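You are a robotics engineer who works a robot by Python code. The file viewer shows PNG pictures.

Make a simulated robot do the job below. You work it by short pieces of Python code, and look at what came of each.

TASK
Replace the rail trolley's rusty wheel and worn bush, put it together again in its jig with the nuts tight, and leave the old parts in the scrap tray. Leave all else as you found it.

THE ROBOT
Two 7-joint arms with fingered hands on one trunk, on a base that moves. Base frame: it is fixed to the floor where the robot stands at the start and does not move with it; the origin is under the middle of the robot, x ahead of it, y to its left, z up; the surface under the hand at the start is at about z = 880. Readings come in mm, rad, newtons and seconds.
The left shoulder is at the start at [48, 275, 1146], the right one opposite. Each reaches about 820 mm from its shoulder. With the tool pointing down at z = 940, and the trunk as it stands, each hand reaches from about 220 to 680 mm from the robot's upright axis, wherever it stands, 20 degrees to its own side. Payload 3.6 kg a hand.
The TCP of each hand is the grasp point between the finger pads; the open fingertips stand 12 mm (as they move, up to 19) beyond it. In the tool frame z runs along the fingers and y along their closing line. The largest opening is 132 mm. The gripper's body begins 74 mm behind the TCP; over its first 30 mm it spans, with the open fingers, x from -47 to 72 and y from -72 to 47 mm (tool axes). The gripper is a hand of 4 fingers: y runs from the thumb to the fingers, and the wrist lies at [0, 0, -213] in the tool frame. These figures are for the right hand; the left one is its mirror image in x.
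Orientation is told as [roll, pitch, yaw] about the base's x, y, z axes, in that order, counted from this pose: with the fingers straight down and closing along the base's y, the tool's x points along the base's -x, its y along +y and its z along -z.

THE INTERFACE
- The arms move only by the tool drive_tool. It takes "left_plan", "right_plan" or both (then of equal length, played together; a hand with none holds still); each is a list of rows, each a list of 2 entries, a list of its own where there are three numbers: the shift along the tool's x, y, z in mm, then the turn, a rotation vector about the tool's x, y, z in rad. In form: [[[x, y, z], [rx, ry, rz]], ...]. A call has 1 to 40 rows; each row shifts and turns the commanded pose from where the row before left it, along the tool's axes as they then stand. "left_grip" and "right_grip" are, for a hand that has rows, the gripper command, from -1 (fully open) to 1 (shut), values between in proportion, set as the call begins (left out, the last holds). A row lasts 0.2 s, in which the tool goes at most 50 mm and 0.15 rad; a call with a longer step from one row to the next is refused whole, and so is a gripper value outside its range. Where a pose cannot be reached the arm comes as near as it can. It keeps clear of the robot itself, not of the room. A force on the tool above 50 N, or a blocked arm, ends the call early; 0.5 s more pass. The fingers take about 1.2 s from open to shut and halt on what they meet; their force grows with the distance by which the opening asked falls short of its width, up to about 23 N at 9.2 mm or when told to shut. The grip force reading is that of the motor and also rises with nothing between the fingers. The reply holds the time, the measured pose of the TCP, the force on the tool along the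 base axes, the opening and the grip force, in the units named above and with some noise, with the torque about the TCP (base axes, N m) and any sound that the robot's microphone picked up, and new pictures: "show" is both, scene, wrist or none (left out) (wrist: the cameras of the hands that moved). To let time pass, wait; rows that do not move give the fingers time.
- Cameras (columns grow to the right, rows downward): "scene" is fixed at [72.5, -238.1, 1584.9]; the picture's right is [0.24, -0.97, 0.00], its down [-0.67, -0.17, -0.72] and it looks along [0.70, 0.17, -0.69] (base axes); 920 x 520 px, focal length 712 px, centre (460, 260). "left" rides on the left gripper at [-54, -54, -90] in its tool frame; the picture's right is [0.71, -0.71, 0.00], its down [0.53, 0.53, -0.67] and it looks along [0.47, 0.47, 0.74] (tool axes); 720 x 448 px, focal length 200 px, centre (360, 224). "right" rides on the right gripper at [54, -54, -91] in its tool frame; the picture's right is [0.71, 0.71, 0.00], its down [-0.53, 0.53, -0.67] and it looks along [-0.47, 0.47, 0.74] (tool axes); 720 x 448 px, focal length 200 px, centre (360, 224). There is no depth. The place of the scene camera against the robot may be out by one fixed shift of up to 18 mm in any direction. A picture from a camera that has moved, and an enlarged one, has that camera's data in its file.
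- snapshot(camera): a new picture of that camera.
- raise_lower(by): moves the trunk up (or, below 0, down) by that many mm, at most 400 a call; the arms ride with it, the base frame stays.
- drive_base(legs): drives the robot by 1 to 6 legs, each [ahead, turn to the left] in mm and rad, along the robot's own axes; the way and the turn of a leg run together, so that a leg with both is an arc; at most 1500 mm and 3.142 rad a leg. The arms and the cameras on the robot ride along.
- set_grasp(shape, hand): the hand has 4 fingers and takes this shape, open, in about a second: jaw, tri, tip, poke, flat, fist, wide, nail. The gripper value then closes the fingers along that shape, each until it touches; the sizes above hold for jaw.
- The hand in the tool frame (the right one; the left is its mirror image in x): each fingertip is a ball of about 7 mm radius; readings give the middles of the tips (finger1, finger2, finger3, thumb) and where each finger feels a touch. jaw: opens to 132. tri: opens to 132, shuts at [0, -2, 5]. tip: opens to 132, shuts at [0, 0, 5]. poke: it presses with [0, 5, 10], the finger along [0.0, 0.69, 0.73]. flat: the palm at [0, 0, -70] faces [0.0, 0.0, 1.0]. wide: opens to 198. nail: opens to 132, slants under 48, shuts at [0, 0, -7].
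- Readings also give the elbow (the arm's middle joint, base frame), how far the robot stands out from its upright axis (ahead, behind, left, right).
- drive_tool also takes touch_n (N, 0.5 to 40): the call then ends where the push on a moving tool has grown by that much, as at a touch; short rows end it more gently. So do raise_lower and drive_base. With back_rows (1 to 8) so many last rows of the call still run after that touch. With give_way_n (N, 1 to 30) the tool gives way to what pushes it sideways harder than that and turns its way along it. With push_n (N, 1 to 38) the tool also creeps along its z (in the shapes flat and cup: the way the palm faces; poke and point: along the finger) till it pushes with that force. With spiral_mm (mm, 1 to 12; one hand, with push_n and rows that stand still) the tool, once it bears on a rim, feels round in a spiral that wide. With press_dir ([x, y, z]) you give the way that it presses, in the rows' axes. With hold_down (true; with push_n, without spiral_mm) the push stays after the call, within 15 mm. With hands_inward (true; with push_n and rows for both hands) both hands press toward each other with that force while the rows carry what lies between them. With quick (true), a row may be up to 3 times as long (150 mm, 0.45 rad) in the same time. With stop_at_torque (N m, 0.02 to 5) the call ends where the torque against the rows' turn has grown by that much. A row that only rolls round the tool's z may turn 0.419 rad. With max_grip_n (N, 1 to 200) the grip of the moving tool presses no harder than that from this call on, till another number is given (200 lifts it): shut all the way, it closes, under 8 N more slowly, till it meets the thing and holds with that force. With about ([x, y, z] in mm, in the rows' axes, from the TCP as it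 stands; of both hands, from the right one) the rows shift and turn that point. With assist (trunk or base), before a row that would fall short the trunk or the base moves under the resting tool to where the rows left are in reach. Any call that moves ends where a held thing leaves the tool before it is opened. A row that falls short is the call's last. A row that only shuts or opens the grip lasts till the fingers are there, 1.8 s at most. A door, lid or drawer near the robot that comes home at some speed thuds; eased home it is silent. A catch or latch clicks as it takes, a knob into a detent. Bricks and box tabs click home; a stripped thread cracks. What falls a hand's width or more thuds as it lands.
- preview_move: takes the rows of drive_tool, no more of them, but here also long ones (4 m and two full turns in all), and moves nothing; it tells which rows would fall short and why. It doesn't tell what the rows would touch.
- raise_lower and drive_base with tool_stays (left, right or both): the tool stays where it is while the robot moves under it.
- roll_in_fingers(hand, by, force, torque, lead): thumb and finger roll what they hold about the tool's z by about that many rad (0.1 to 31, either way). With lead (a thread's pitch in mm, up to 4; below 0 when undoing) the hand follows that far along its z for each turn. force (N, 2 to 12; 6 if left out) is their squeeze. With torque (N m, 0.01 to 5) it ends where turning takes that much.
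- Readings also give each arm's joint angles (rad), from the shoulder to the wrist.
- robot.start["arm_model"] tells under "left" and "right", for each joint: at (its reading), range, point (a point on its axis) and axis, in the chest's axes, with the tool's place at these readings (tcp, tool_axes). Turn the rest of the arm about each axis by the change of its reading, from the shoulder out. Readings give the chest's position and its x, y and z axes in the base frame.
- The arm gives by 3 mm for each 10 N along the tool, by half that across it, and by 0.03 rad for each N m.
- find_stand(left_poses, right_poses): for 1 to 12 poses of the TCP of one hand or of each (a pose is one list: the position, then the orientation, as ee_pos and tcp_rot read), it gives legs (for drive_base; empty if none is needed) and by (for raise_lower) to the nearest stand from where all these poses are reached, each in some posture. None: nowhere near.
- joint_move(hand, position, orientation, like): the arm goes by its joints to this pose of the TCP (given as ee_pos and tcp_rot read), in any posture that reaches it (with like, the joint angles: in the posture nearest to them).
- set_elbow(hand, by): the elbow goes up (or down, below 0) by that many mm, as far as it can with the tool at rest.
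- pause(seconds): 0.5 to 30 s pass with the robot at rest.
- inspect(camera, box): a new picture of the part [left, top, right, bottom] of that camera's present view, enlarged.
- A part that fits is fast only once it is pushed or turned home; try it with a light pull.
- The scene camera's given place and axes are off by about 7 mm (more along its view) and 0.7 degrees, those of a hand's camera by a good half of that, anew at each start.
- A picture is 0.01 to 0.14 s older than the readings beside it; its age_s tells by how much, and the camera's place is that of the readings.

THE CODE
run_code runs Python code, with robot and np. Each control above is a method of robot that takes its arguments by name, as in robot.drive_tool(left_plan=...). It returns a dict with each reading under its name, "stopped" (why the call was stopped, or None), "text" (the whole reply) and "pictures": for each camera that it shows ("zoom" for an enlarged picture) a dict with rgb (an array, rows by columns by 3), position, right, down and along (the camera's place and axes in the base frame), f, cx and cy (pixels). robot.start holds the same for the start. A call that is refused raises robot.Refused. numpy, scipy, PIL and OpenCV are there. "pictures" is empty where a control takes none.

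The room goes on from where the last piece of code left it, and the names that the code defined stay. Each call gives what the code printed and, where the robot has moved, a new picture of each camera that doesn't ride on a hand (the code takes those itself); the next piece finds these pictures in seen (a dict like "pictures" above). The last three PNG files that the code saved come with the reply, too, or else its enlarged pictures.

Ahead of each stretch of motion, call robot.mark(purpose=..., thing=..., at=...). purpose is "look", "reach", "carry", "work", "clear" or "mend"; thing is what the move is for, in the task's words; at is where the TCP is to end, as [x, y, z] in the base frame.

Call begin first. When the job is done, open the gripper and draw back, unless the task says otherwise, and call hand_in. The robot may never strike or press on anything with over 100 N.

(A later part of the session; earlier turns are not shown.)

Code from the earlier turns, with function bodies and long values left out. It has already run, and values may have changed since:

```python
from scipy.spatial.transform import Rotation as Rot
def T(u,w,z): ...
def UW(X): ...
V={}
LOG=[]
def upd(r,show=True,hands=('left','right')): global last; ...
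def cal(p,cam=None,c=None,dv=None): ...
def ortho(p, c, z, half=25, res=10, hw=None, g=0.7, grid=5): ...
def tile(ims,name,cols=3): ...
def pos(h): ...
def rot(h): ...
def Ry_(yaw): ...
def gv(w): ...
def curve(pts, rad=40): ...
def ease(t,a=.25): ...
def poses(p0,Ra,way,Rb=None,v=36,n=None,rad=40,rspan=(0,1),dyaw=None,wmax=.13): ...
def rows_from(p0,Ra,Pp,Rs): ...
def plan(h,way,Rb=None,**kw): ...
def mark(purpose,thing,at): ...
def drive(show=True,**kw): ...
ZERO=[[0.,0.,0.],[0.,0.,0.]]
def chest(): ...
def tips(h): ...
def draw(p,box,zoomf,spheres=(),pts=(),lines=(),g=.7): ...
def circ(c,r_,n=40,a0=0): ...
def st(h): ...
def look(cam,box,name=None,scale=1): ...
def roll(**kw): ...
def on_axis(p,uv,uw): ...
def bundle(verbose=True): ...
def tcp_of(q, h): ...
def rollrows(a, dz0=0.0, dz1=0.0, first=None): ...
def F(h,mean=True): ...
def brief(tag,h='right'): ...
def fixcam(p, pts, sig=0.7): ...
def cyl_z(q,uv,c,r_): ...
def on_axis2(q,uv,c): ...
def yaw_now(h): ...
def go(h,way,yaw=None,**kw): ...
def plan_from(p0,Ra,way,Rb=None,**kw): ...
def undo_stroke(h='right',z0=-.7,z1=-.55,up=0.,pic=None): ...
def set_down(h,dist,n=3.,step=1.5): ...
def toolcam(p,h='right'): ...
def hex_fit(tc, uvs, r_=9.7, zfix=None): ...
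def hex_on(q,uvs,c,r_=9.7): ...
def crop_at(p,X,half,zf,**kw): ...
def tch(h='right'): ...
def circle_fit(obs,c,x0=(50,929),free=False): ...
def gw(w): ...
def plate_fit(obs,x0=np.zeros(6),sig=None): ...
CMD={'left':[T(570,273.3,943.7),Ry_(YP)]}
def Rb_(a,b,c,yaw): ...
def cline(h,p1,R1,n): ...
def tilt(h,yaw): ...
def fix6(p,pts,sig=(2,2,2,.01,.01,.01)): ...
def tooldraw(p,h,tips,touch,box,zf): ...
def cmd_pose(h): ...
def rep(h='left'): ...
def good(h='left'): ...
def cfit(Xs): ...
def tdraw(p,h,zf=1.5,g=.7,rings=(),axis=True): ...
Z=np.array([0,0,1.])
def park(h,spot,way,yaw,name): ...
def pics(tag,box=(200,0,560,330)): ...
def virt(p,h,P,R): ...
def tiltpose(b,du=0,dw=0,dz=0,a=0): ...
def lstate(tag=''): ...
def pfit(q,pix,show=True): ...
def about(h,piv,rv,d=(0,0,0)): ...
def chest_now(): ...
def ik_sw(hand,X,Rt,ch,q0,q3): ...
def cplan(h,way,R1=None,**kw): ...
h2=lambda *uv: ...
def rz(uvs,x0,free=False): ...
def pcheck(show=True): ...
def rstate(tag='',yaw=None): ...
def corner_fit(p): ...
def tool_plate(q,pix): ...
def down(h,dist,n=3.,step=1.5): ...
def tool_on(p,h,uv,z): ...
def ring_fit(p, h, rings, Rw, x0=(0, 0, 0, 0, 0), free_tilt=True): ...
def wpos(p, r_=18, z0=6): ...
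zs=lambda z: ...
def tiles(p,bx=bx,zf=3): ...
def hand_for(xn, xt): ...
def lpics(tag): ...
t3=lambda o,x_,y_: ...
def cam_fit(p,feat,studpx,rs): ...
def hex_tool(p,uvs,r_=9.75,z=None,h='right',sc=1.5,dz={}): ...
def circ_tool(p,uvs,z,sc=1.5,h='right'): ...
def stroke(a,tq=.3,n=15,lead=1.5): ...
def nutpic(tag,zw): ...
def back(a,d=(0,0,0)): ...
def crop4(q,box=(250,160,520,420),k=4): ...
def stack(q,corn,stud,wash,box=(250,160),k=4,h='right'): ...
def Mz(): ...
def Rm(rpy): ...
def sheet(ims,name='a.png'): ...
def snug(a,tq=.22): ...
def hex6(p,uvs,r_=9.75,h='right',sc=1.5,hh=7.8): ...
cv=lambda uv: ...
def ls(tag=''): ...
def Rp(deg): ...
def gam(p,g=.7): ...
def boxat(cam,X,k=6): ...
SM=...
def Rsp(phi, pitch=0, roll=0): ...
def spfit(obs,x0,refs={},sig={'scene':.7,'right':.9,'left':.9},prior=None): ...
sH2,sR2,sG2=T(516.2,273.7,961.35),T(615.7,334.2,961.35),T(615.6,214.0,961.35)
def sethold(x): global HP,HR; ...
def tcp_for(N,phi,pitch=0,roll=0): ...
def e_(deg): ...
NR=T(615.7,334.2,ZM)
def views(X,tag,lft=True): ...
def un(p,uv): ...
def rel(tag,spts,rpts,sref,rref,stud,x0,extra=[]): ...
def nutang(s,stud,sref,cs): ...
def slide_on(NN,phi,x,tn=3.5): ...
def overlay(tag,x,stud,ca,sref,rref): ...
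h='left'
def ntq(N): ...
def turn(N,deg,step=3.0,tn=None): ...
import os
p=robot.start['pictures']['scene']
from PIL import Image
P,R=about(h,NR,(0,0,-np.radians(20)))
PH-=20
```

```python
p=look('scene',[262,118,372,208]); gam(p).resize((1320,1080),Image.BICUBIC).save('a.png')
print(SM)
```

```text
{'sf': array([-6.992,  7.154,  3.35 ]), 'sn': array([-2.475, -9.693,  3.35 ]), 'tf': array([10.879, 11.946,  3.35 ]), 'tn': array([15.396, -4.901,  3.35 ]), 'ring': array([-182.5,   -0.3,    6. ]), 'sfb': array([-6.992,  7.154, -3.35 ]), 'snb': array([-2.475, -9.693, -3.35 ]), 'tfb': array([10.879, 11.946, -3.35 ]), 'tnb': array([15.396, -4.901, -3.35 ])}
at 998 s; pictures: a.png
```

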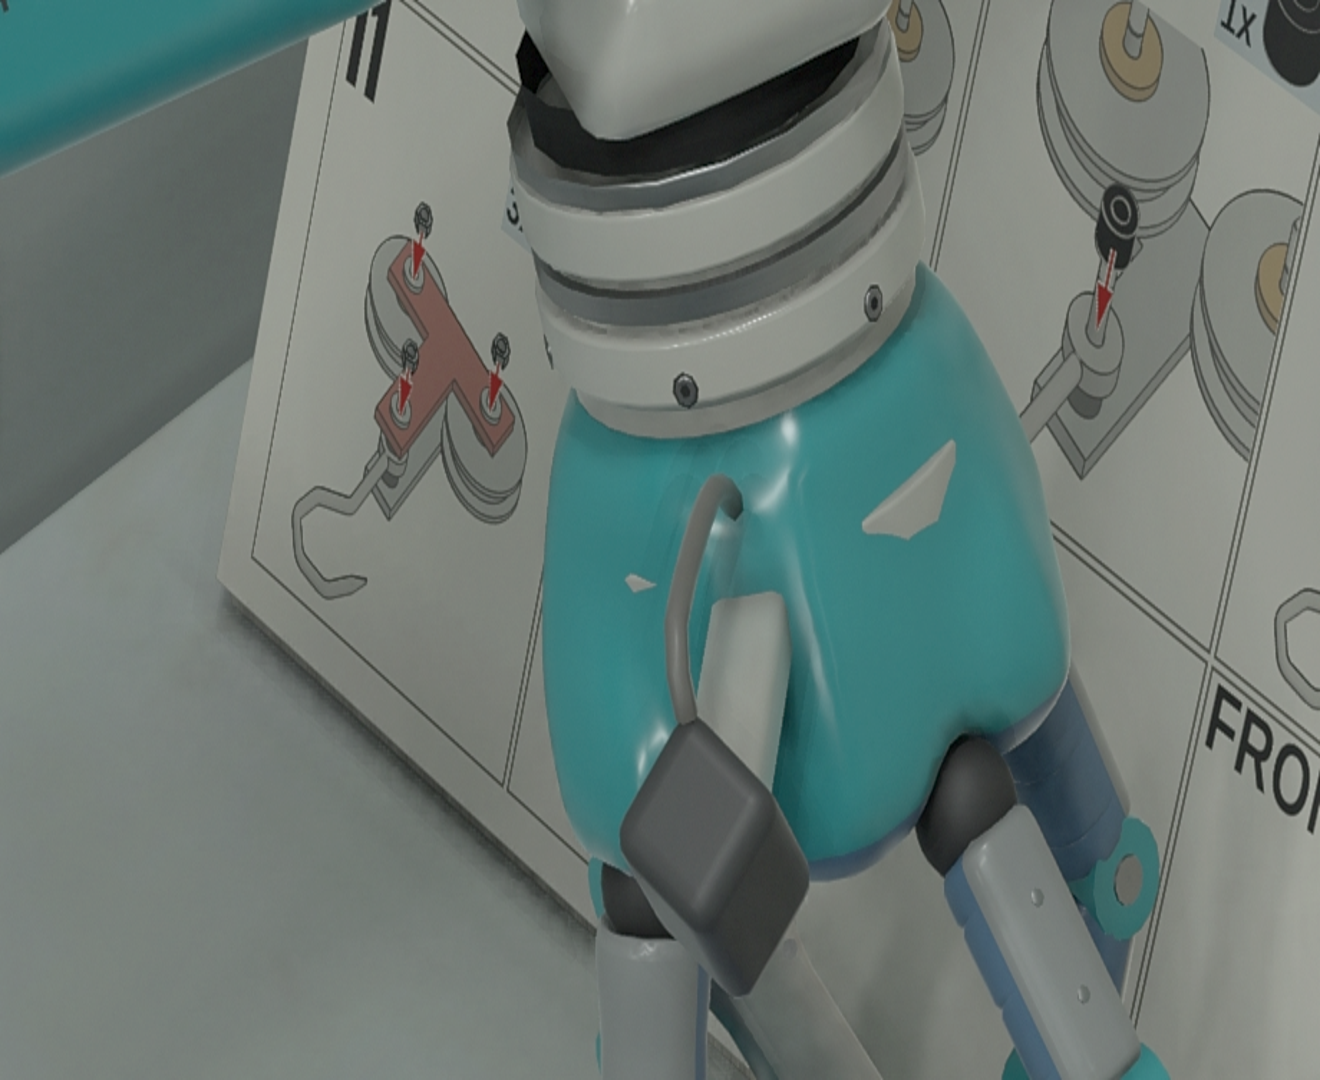

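```python
sref=(633,367)
for tag,cs in (('t1',[(556,326),(752,329),(820,438),(712,543),(530,541),(460,431)]),('t2',[(604,313),(786,358),(808,470),(666,556),(498,520),(470,397)]),('t3',[(668,302),(812,385),(778,510),(610,562),(470,482),(500,360)])):
    print(tag,nutang(V['s'+tag],sR2,sref,cs))
print(np.round(UW(sR2),1),np.round(UW(sH2),1),np.round(UW(sG2),1))
```

```text
centre [-0.01  0.15] corners [12.5  7.4  9.4 10.   9.2  9.6] r [10.   9.8  9.6  9.4  9.6  9.7]
t1 9.685173273236622
centre [-0.05  0.08] corners [56.7 49.9 55.  54.6 54.2 53.5] r [9.9 9.5 9.5 9.5 9.6 9.8]
t2 53.98844913752061
centre [0.1  0.17] corners [37.2 33.6 34.2 36.7 34.4 35.8] r [10.4  9.7  9.7  9.7  9.5  9.9]
t3 35.31029564977584
[615.7 334.2 961.4] [516.2 273.7 961.4] [615.6 214.  961.4]
at 998 s; pictures: none, as the robot has not moved
```

```python
def rebite(N,phi_cmd,phi_al,dphi=60,back=24,dz=0):
    # ease back to the aligned bearing, slide off, orbit back by dphi
    P0,R0=[x.copy() for x in CMD[h]]
    def pose(phi,b,z=0):
        Rr=Rot.from_rotvec([0,0,np.radians(phi-phi_cmd)]).as_matrix()
        return N+Rr@(P0-N)-e_(phi-165)*b+Z*z, Rr@R0
    seq=[((phi_cmd+phi_al)/2,0),(phi_al,0.5),(phi_al,5),(phi_al,12),(phi_al,19),(phi_al+2,back)]
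    n=int(np.ceil((dphi-2)/7.5))
    seq+=[(phi_al+2+(dphi-2)*(i+1)/n,back,dz*(i+1)/n) for i in range(n)]
    Ps,Rs=zip(*[pose(*s) for s in seq])
    rows=rows_from(P0,R0,list(Ps),list(Rs))
    return rows,Ps[-1],Rs[-1]
rows,P,R=rebite(NR,PH,79.8,60.5)
pv=robot.preview_move(left_plan=rows); print(pv['text'][:400])
mark('work','spanner: second bite on the nut of the new wheel',P)
drive(False,left_plan=rows+[ZERO]*2); CMD[h]=[P,R]; ls('rebite'); PH=140.3
views(NR-e_(PH-165)*10,'u1')
```

```text
every row is in reach
left fingertips at the last pose, as now bent (base frame): [[688.0, 56.0, 958.0], [654.0, 126.0, 953.0], [602.0, 175.0, 926.0], [633.0, 110.0, 954.0]]
rebite t 1001.1 uwz [511.7 409.6 946.8] cmd [512.3 410.8 944.2] beta -25.6 tilt [-0.122 -0.174 -0.004] F [-0.1 -0.8 -1.8] M [ 0.    0.   -0.02] w 12.9 gf 20.0 j7 -0.962 elbow [ 306.  672. 1143.] 
     [[-75.1, 0.3, 4.3], [0.0, 13.1, -6.7], [76.4, 0.4, 3.4], [-0.1, -11.9, -7.0]] [None, [1.1, 9.6, -7.3], [70.4, 5.8, -19.1], [-0.6, -9.3, -7.5]]
at 1001 s; pictures: scene, a.png, b.png, c.png
```

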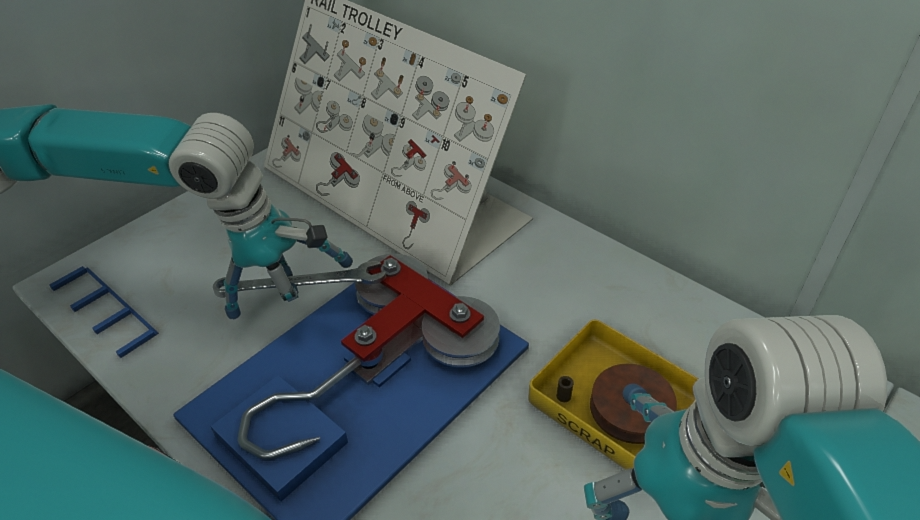

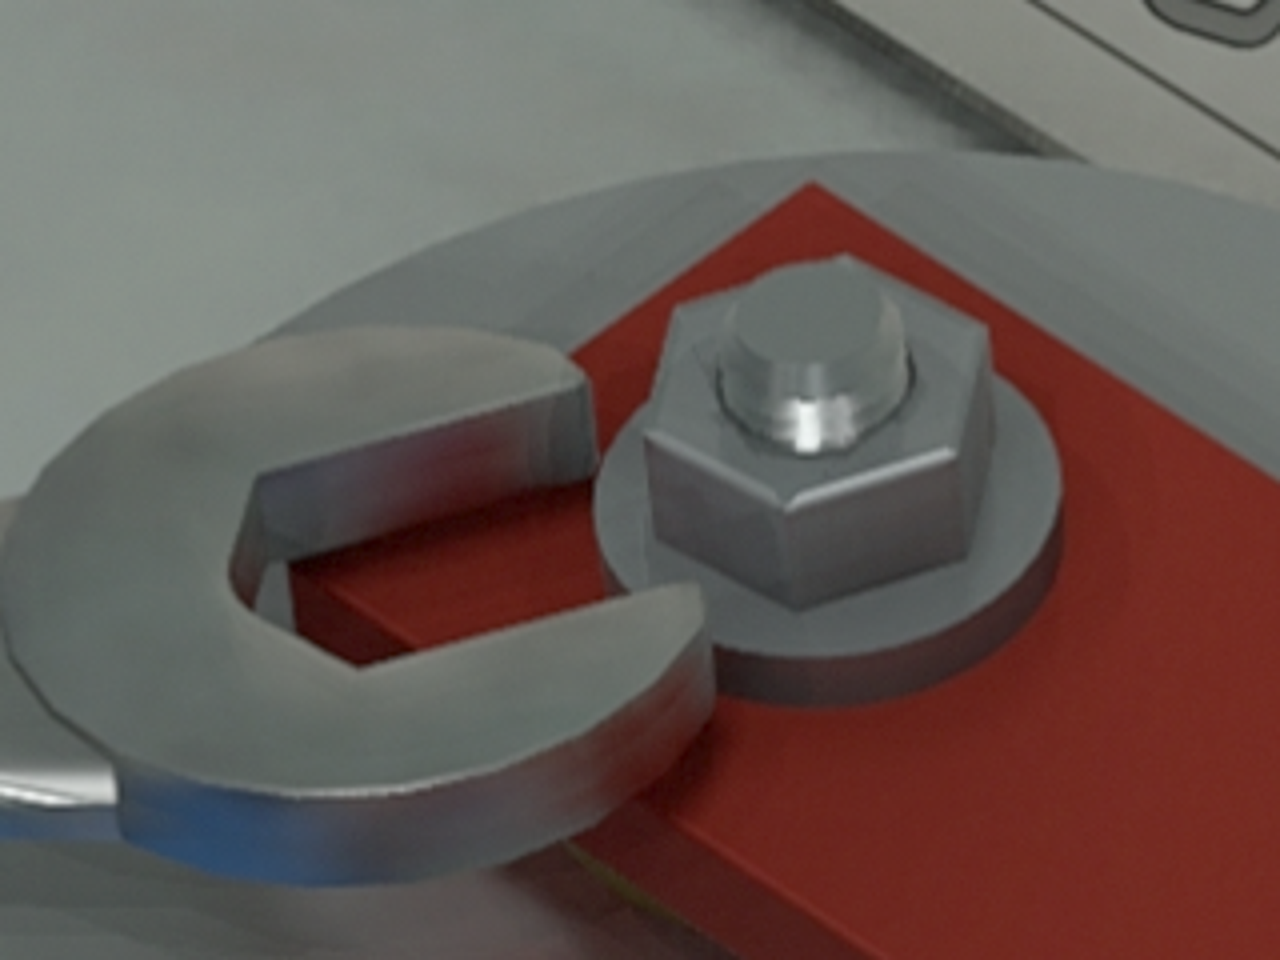

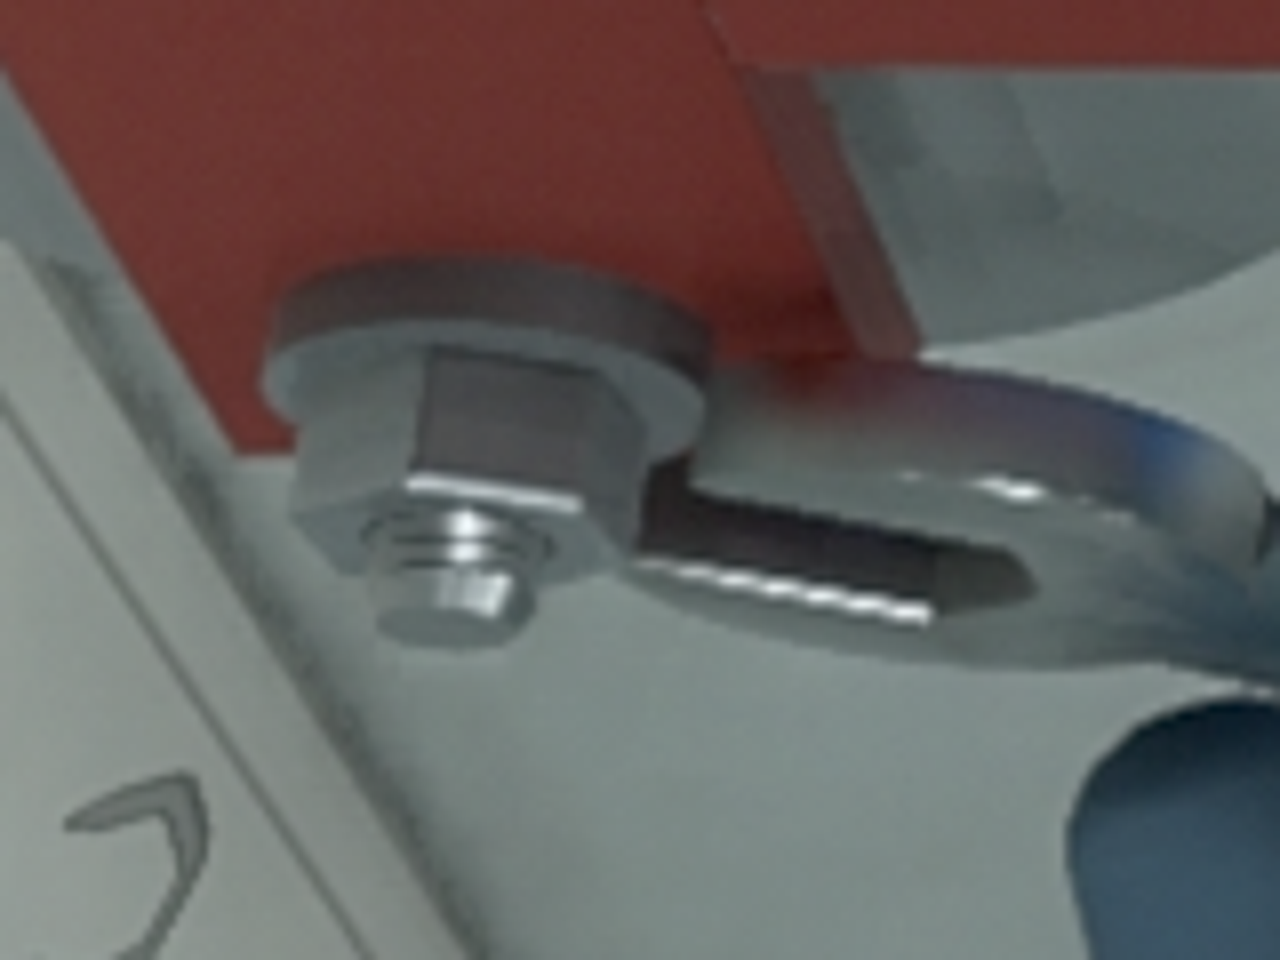

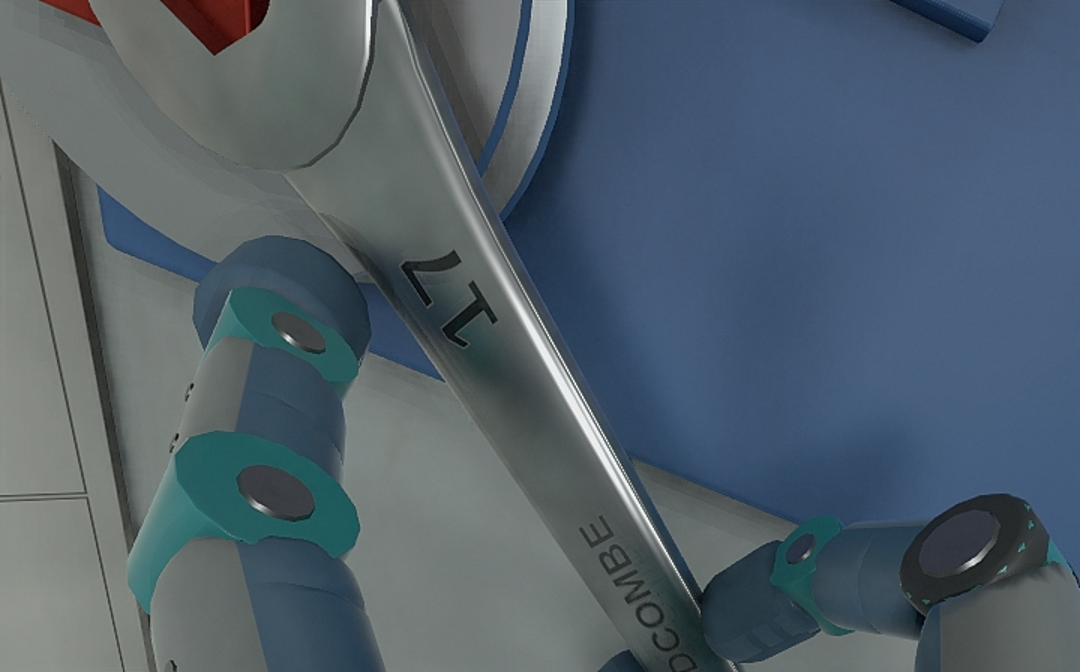

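```python
N0=UW(NR-e_(PH-165)*24)
sref,rref=(808,314),(447,622)
x=rel('u1',dict(sf=(258,477),sfb=(268,563),tf=(584,377),tfb=(596,468),sn=(359,669),tn=(700,586)),dict(tn=(692,483),sf=(933,620),tf=(630,560),sfb=(938,520)) if 0 else dict(tn=(692,483),sf=(933,620),tf=(630,560)),sref,rref,sR2,[*N0,PH,0,0])
print(np.round(N0,2))
ca=nutang(V['su1'],sR2,sref,[(845,254),(986,327),(955,455),(788,506),(645,433),(676,305)]); print(ca)
overlay('u1',x,sR2,ca,sref,rref)
d=T(*x[:3])-NR; print('along',d@e_(PH-165),'side',d@e_(PH-75),'z',d[2])
```

```text
N [592.86 342.72 951.74] phi,pitch,roll [140.8  -1.1  -2.3] sd [0.2  0.35 0.27 0.38 0.44 0.51] chi 1.02 offs [array([0.7, 0.3]), array([0.1, 1.8])]
[593.9  344.23 952.8 ]
centre [0.17 0.15] corners [36.6 35.9 34.8 37.1 36.2 35.3] r [10.   9.8  9.7  9.5  9.6 10. ]
35.96934320780565
along -24.30834509952869 side -1.799790293074517 z -1.0635299490094212
at 1001 s; pictures: a.png
```

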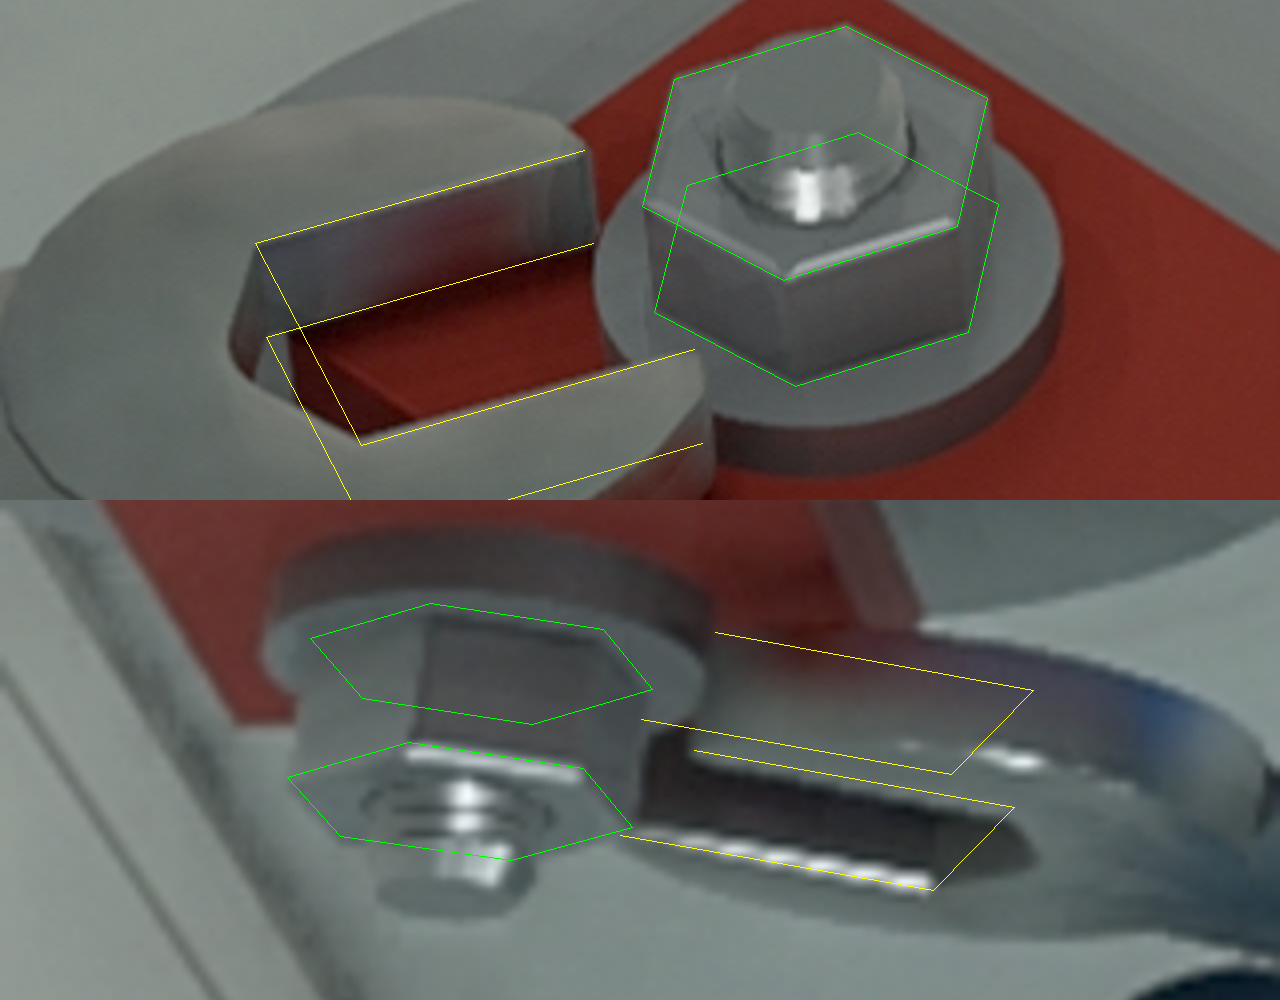

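```python
sethold(x); PH=141.0
mark('work','spanner: second bite on the nut of the new wheel',tcp_for(NR,PH)[0])
slide_on(NR,PH,x,4.5)
views(NR,'u2')
```

```text
slid t 1003.6 uwz [532.9 401.1 944.6] cmd [535.6 402.2 943.4] beta -26.2 tilt [-0.097 -0.217  0.001] F [-3.1  2.3  0.3] M [-0.02 -0.05 -0.08] w 12.7 gf 20.0 j7 -0.974 elbow [ 319.  657. 1142.] 
     [[-75.1, 0.3, 4.3], [0.0, 13.1, -6.7], [76.4, 0.4, 3.4], [-0.1, -11.9, -7.0]] [None, [0.5, 9.8, -7.5], [70.2, 7.2, -20.0], [-0.9, -9.4, -8.8]]
at 1004 s; pictures: scene, a.png, b.png, c.png
```

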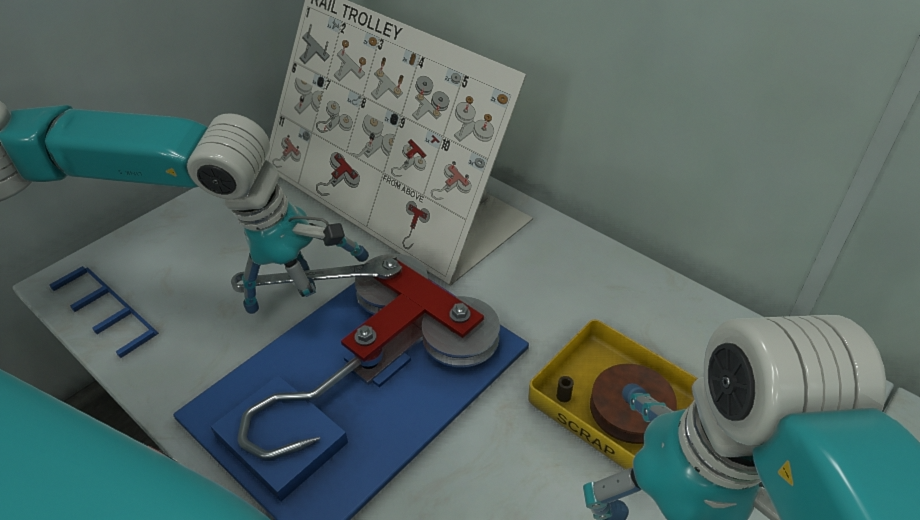

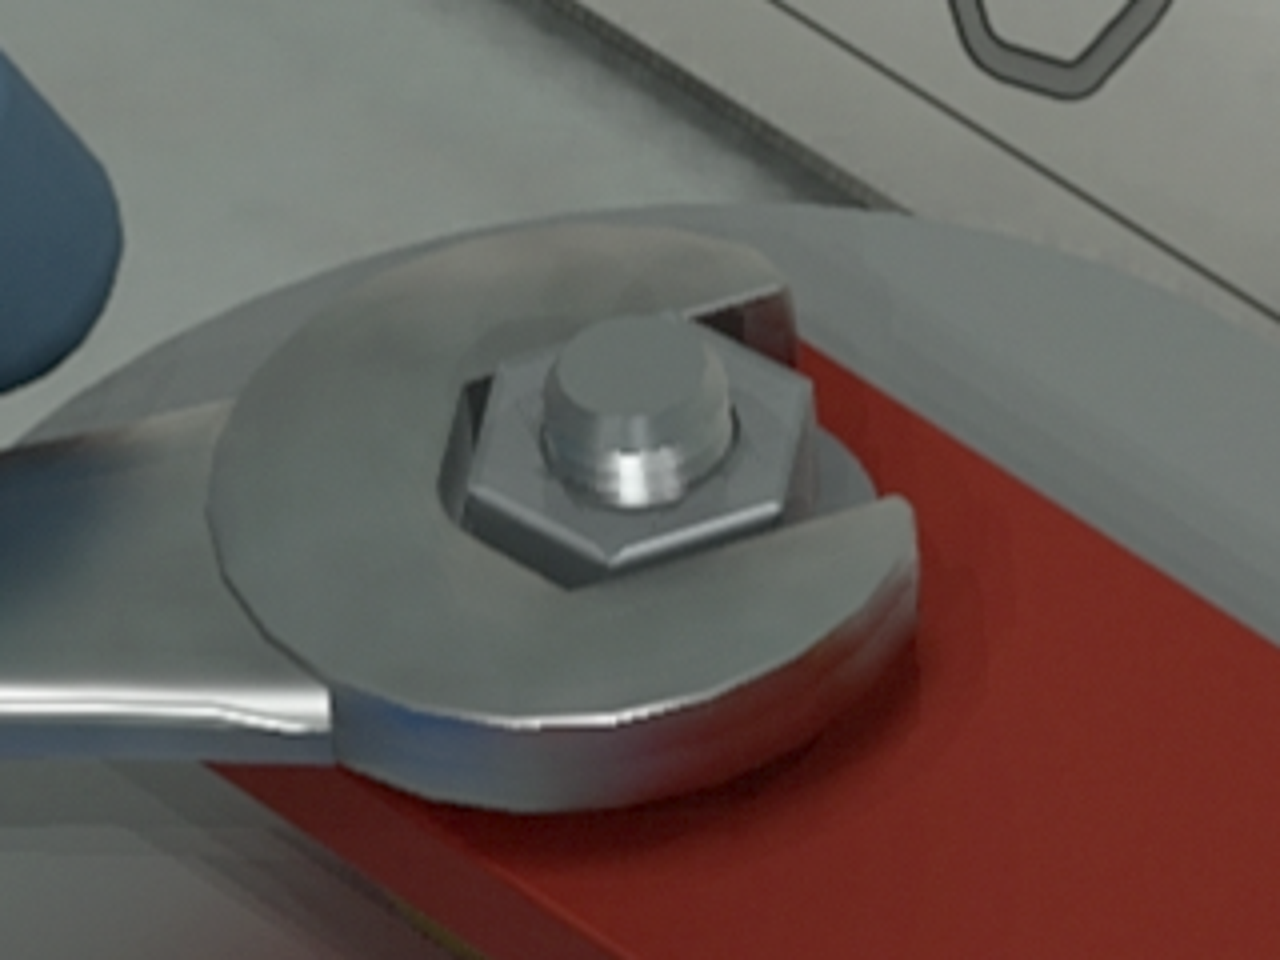

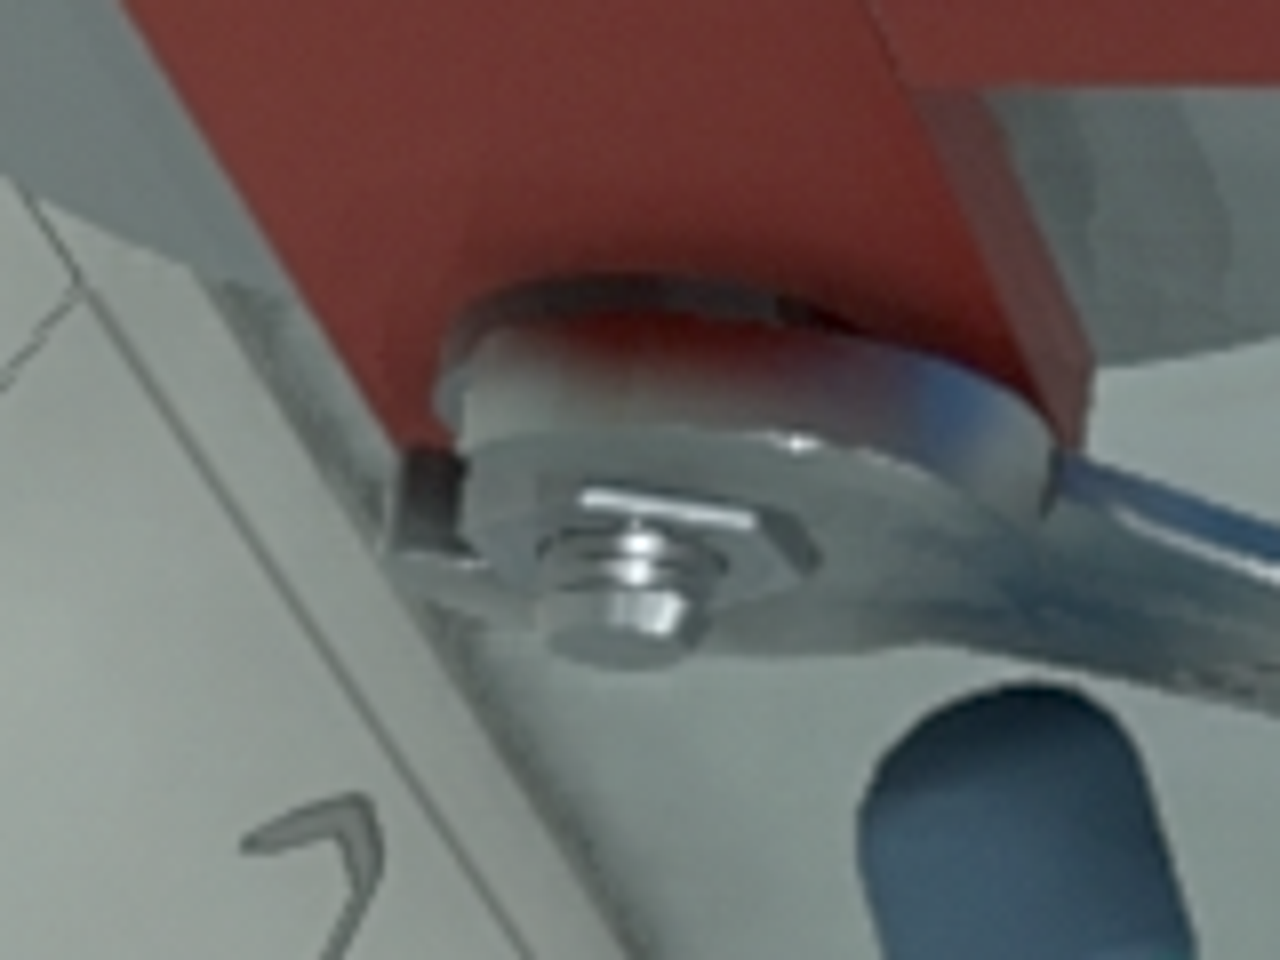

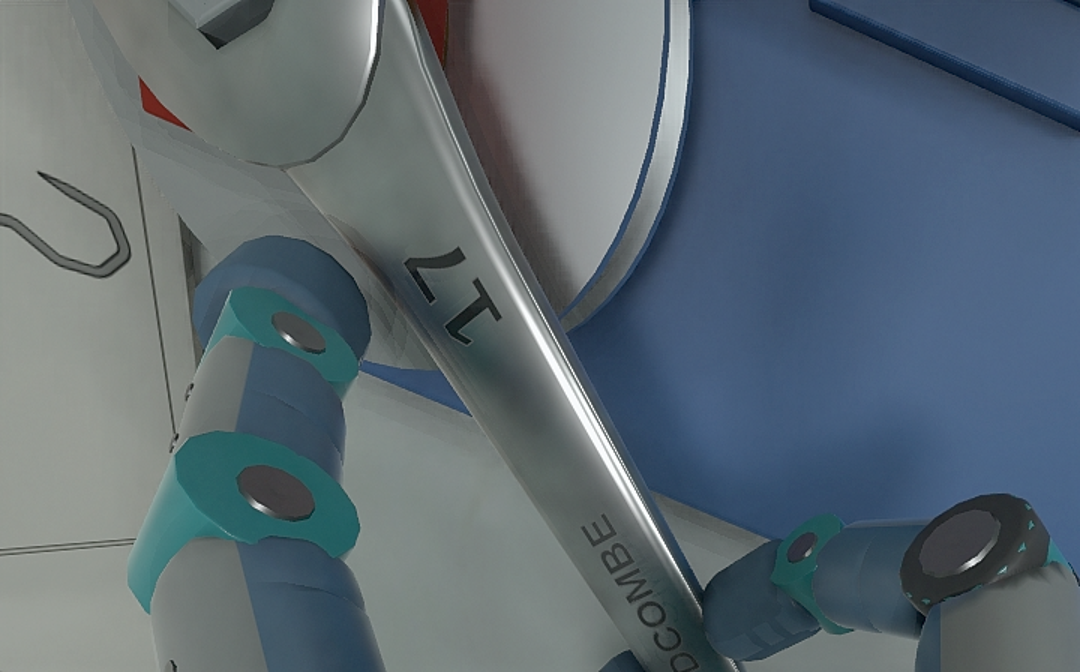

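```python
P,R=about(h,NR,(0,0,-np.radians(32)))
mark('work','spanner: tighten the nut of the new wheel',P)
turn(NR,32); PH-=32
def extra(): return [x for x in last['text'].split('\n') if not x.startswith(('left','right','time_s','stands out','chest','trunk','robot x'))]
ls('turn'); print('PH',PH,'tq',np.round(ntq(NR),2), extra())
views(NR,'u3')
```

```text
turn t 1006.7 uwz [578.7 434.2 944.2] cmd [583.7 434.3 943.4] beta -57.4 tilt [-0.204 -0.125 -0.   ] F [-12.3  -0.8  -0.2] M [-0.02 -0.02  0.17] w 13.6 gf 20.1 j7 -1.826 elbow [ 320.  653. 1133.] 
     [[-75.1, 0.3, 4.3], [-0.2, 10.8, -7.9], [70.6, 0.3, 6.3], [0.7, -13.3, -6.8]] [None, [0.8, 7.1, -9.0], [69.8, 3.4, -19.2], [-0.3, -10.8, -7.3]]
PH 109.0 tq [-0.01  0.09  1.43] ['stops so far: 1, the hardest at 72 N']
at 1007 s; pictures: scene, a.png, b.png, c.png
```

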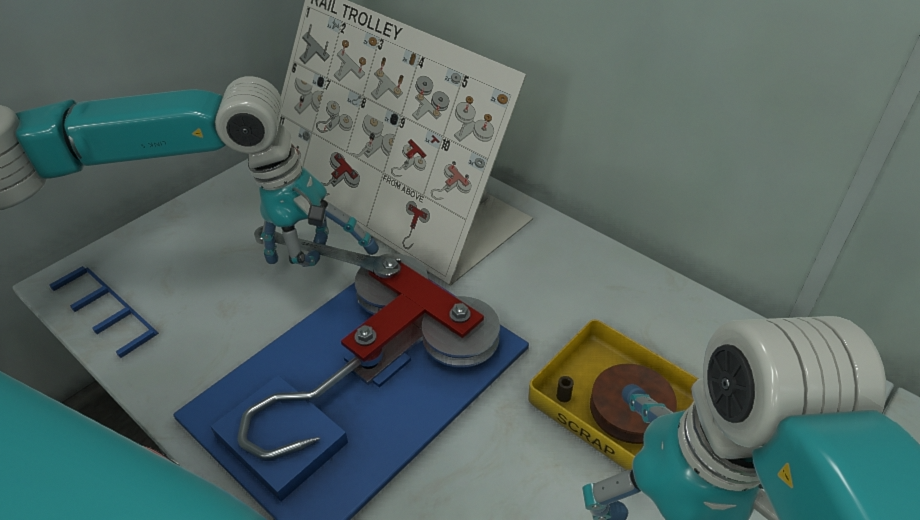

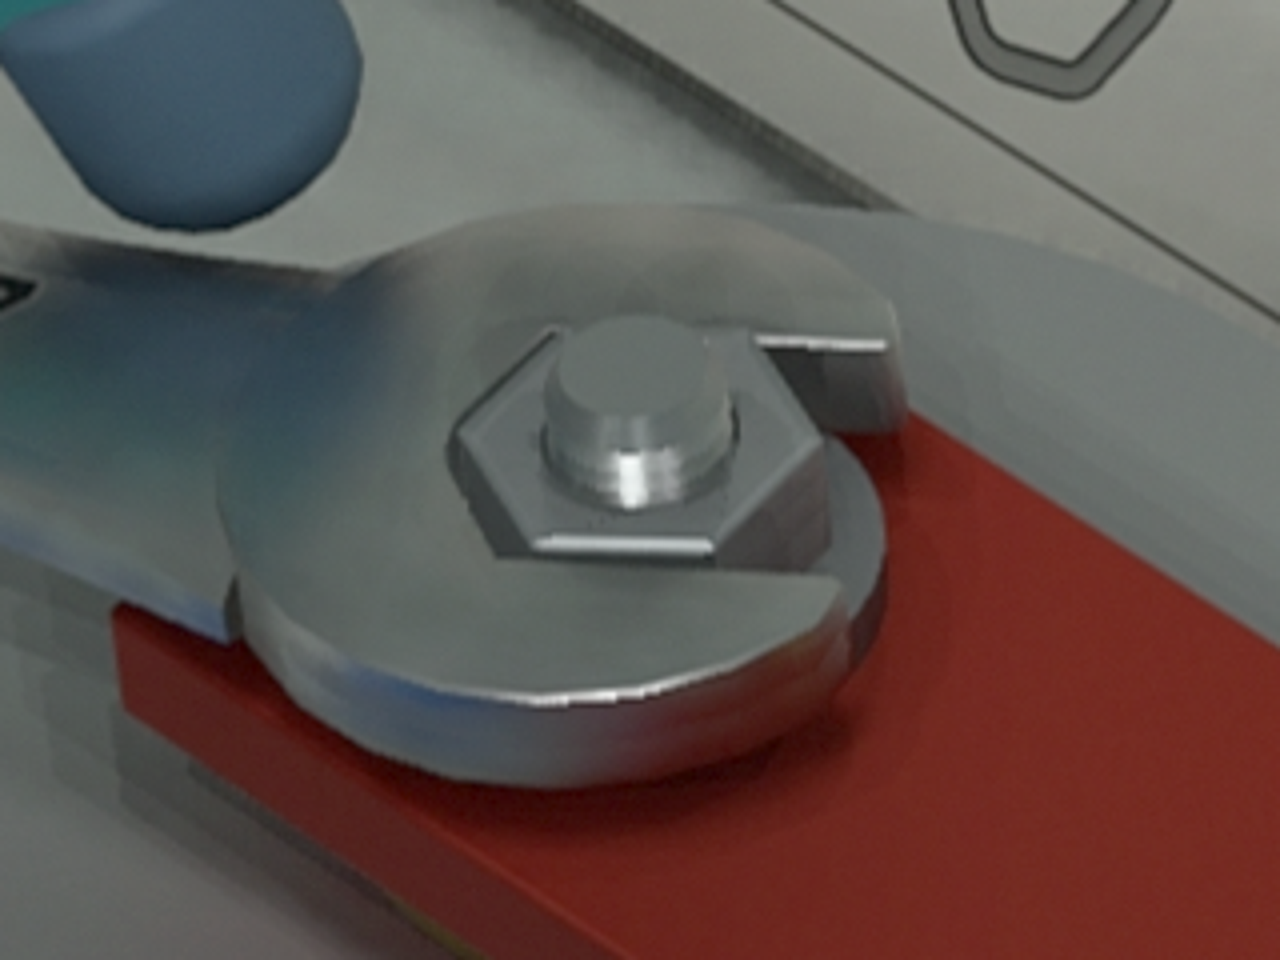

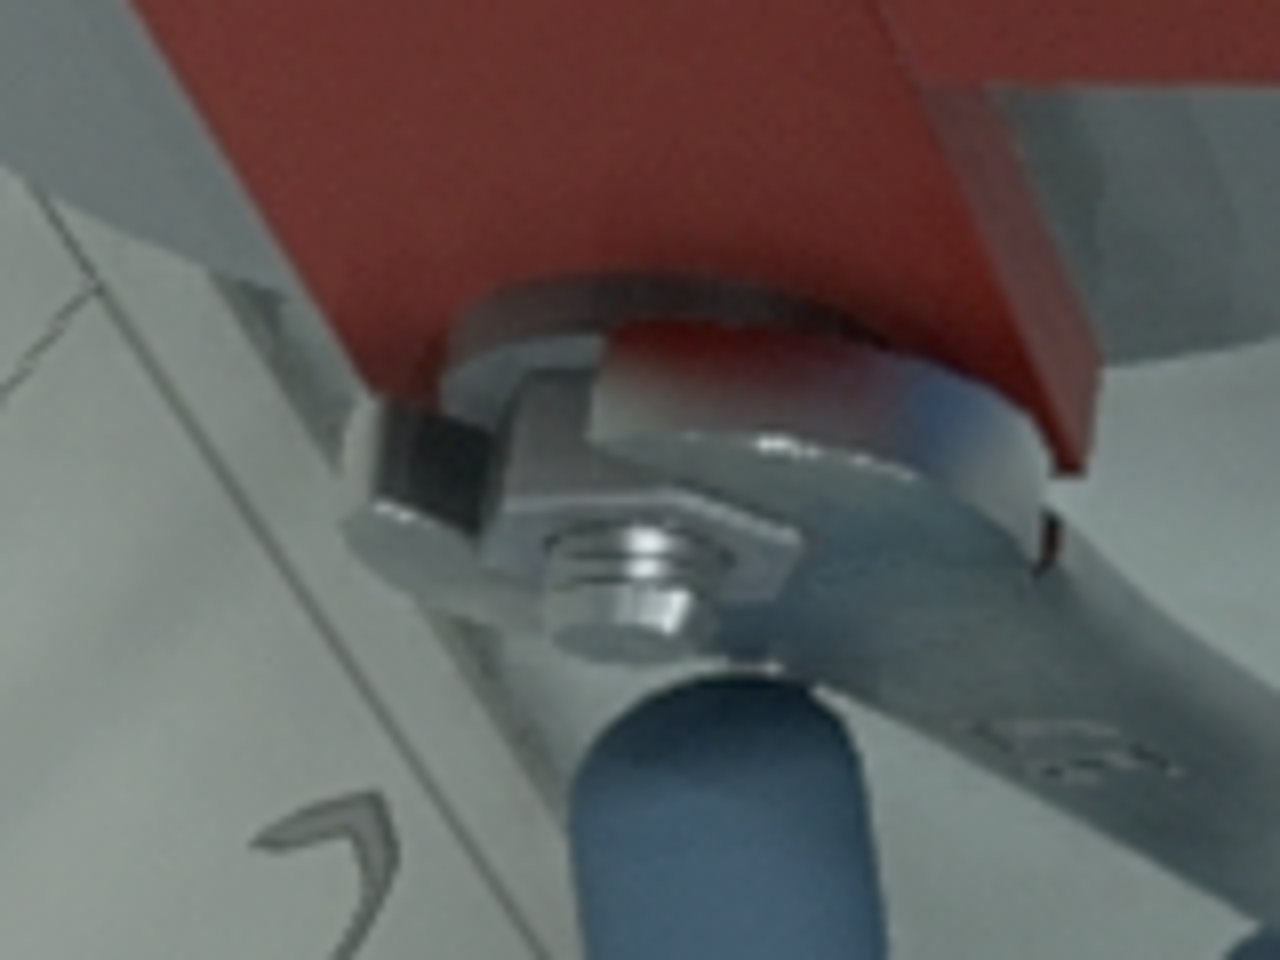

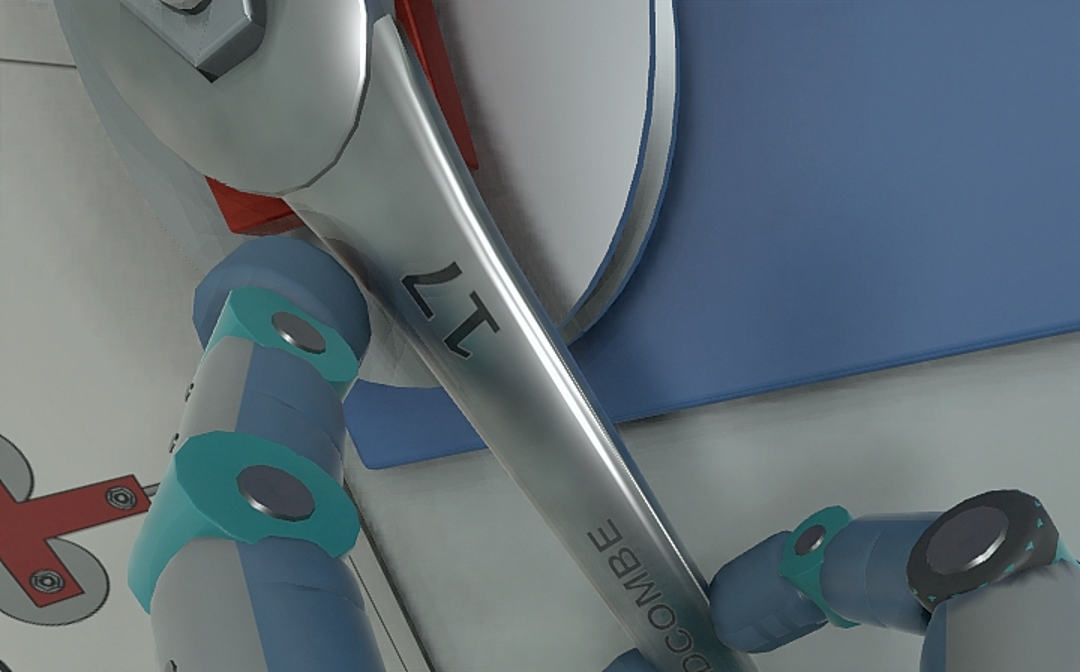

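```python
print(nutang(V['su3'],sR2,(635,368),[(557,328),(752,331),(821,440),(714,545),(534,543),(461,433)]))
p=look('scene',[225,190,385,280]); gam(p).resize((1440,810),Image.BICUBIC).save('a.png')
l=look('left'); gam(l).resize((1440,896),Image.BICUBIC).save('b.png')
print(last['text'])
```

```text
centre [-0.08  0.12] corners [12.7  7.8  9.4 10.2  9.9  9.6] r [9.9 9.7 9.6 9.4 9.6 9.7]
9.909608268837218
Traceback (most recent call last):
  File "code324", line 4, in <module>
    l=look('left'); gam(l).resize((1440,896),Image.BICUBIC).save('b.png')
TypeError: look() missing 1 required positional argument: 'box'
at 1007 s; pictures: a.png
```

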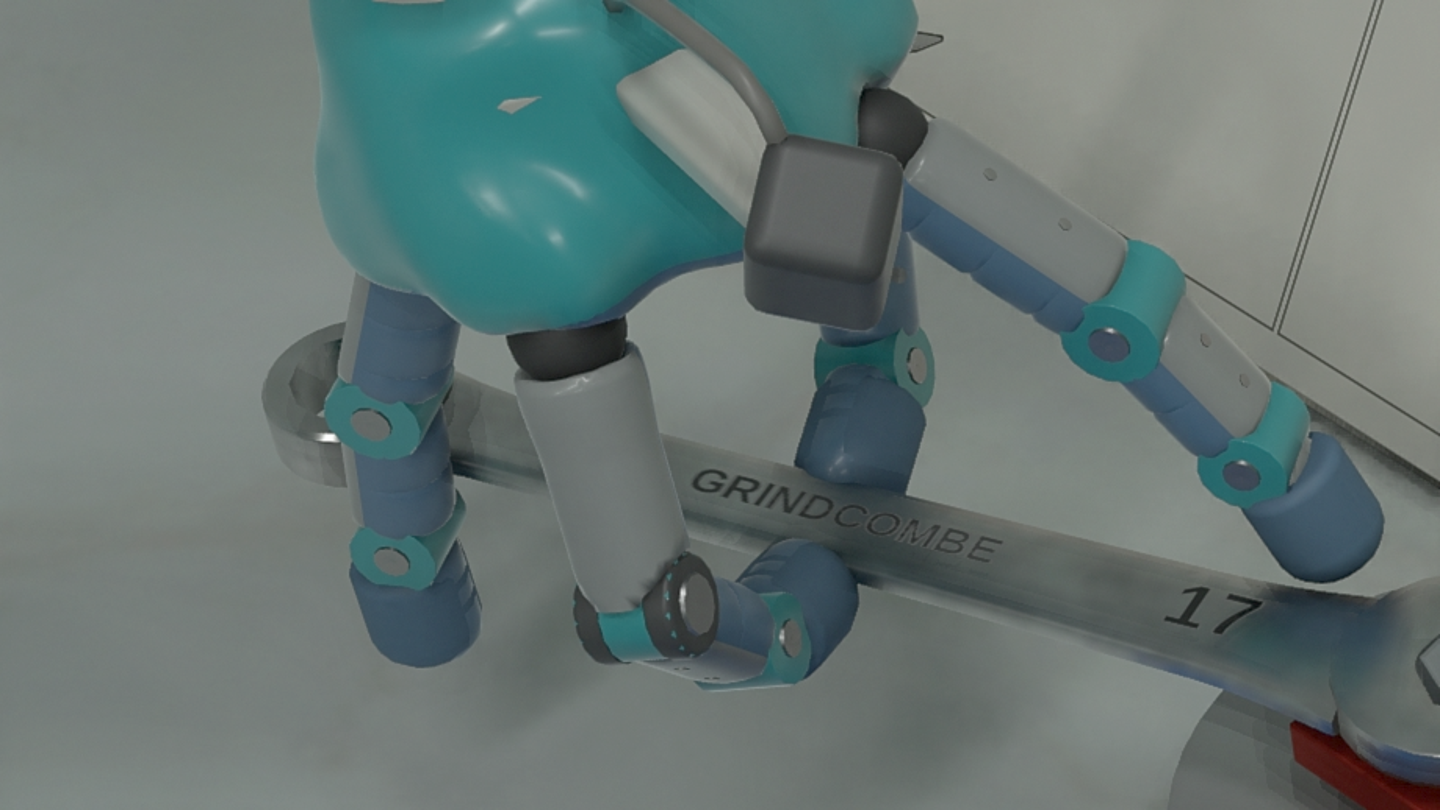

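```python
P,R=about(h,NR,(0,0,-np.radians(4)))
mark('work','spanner: tighten the nut of the new wheel',P)
turn(NR,4,2); PH-=4
ls('turn'); print('PH',PH,'tq',np.round(ntq(NR),2), extra(), last['left_force'],last['left_mean force'])
views(NR,'u4')
```

```text
turn t 1007.8 uwz [582.3 434.4 943.6] cmd [590.8 436.3 943.4] beta -61.4 tilt [-0.213 -0.113 -0.   ] F [-14.6  -0.3   0.4] M [-0.06 -0.07  0.27] w 13.7 gf 20.3 j7 -1.932 elbow [ 325.  646. 1134.] 
     [[-75.1, 0.3, 4.3], [-0.6, 10.2, -9.0], [70.6, 0.3, 6.3], [0.7, -13.3, -6.8]] [None, [1.1, 7.3, -9.0], [69.1, 2.6, -22.0], [-1.3, -11.3, -7.6]]
PH 105.0 tq [0.01 0.08 1.74] ['stops so far: 1, the hardest at 72 N'] [-13.0, 6.9, 0.5] [-12.97, 6.66, 0.37]
at 1008 s; pictures: scene, a.png, b.png, c.png
```

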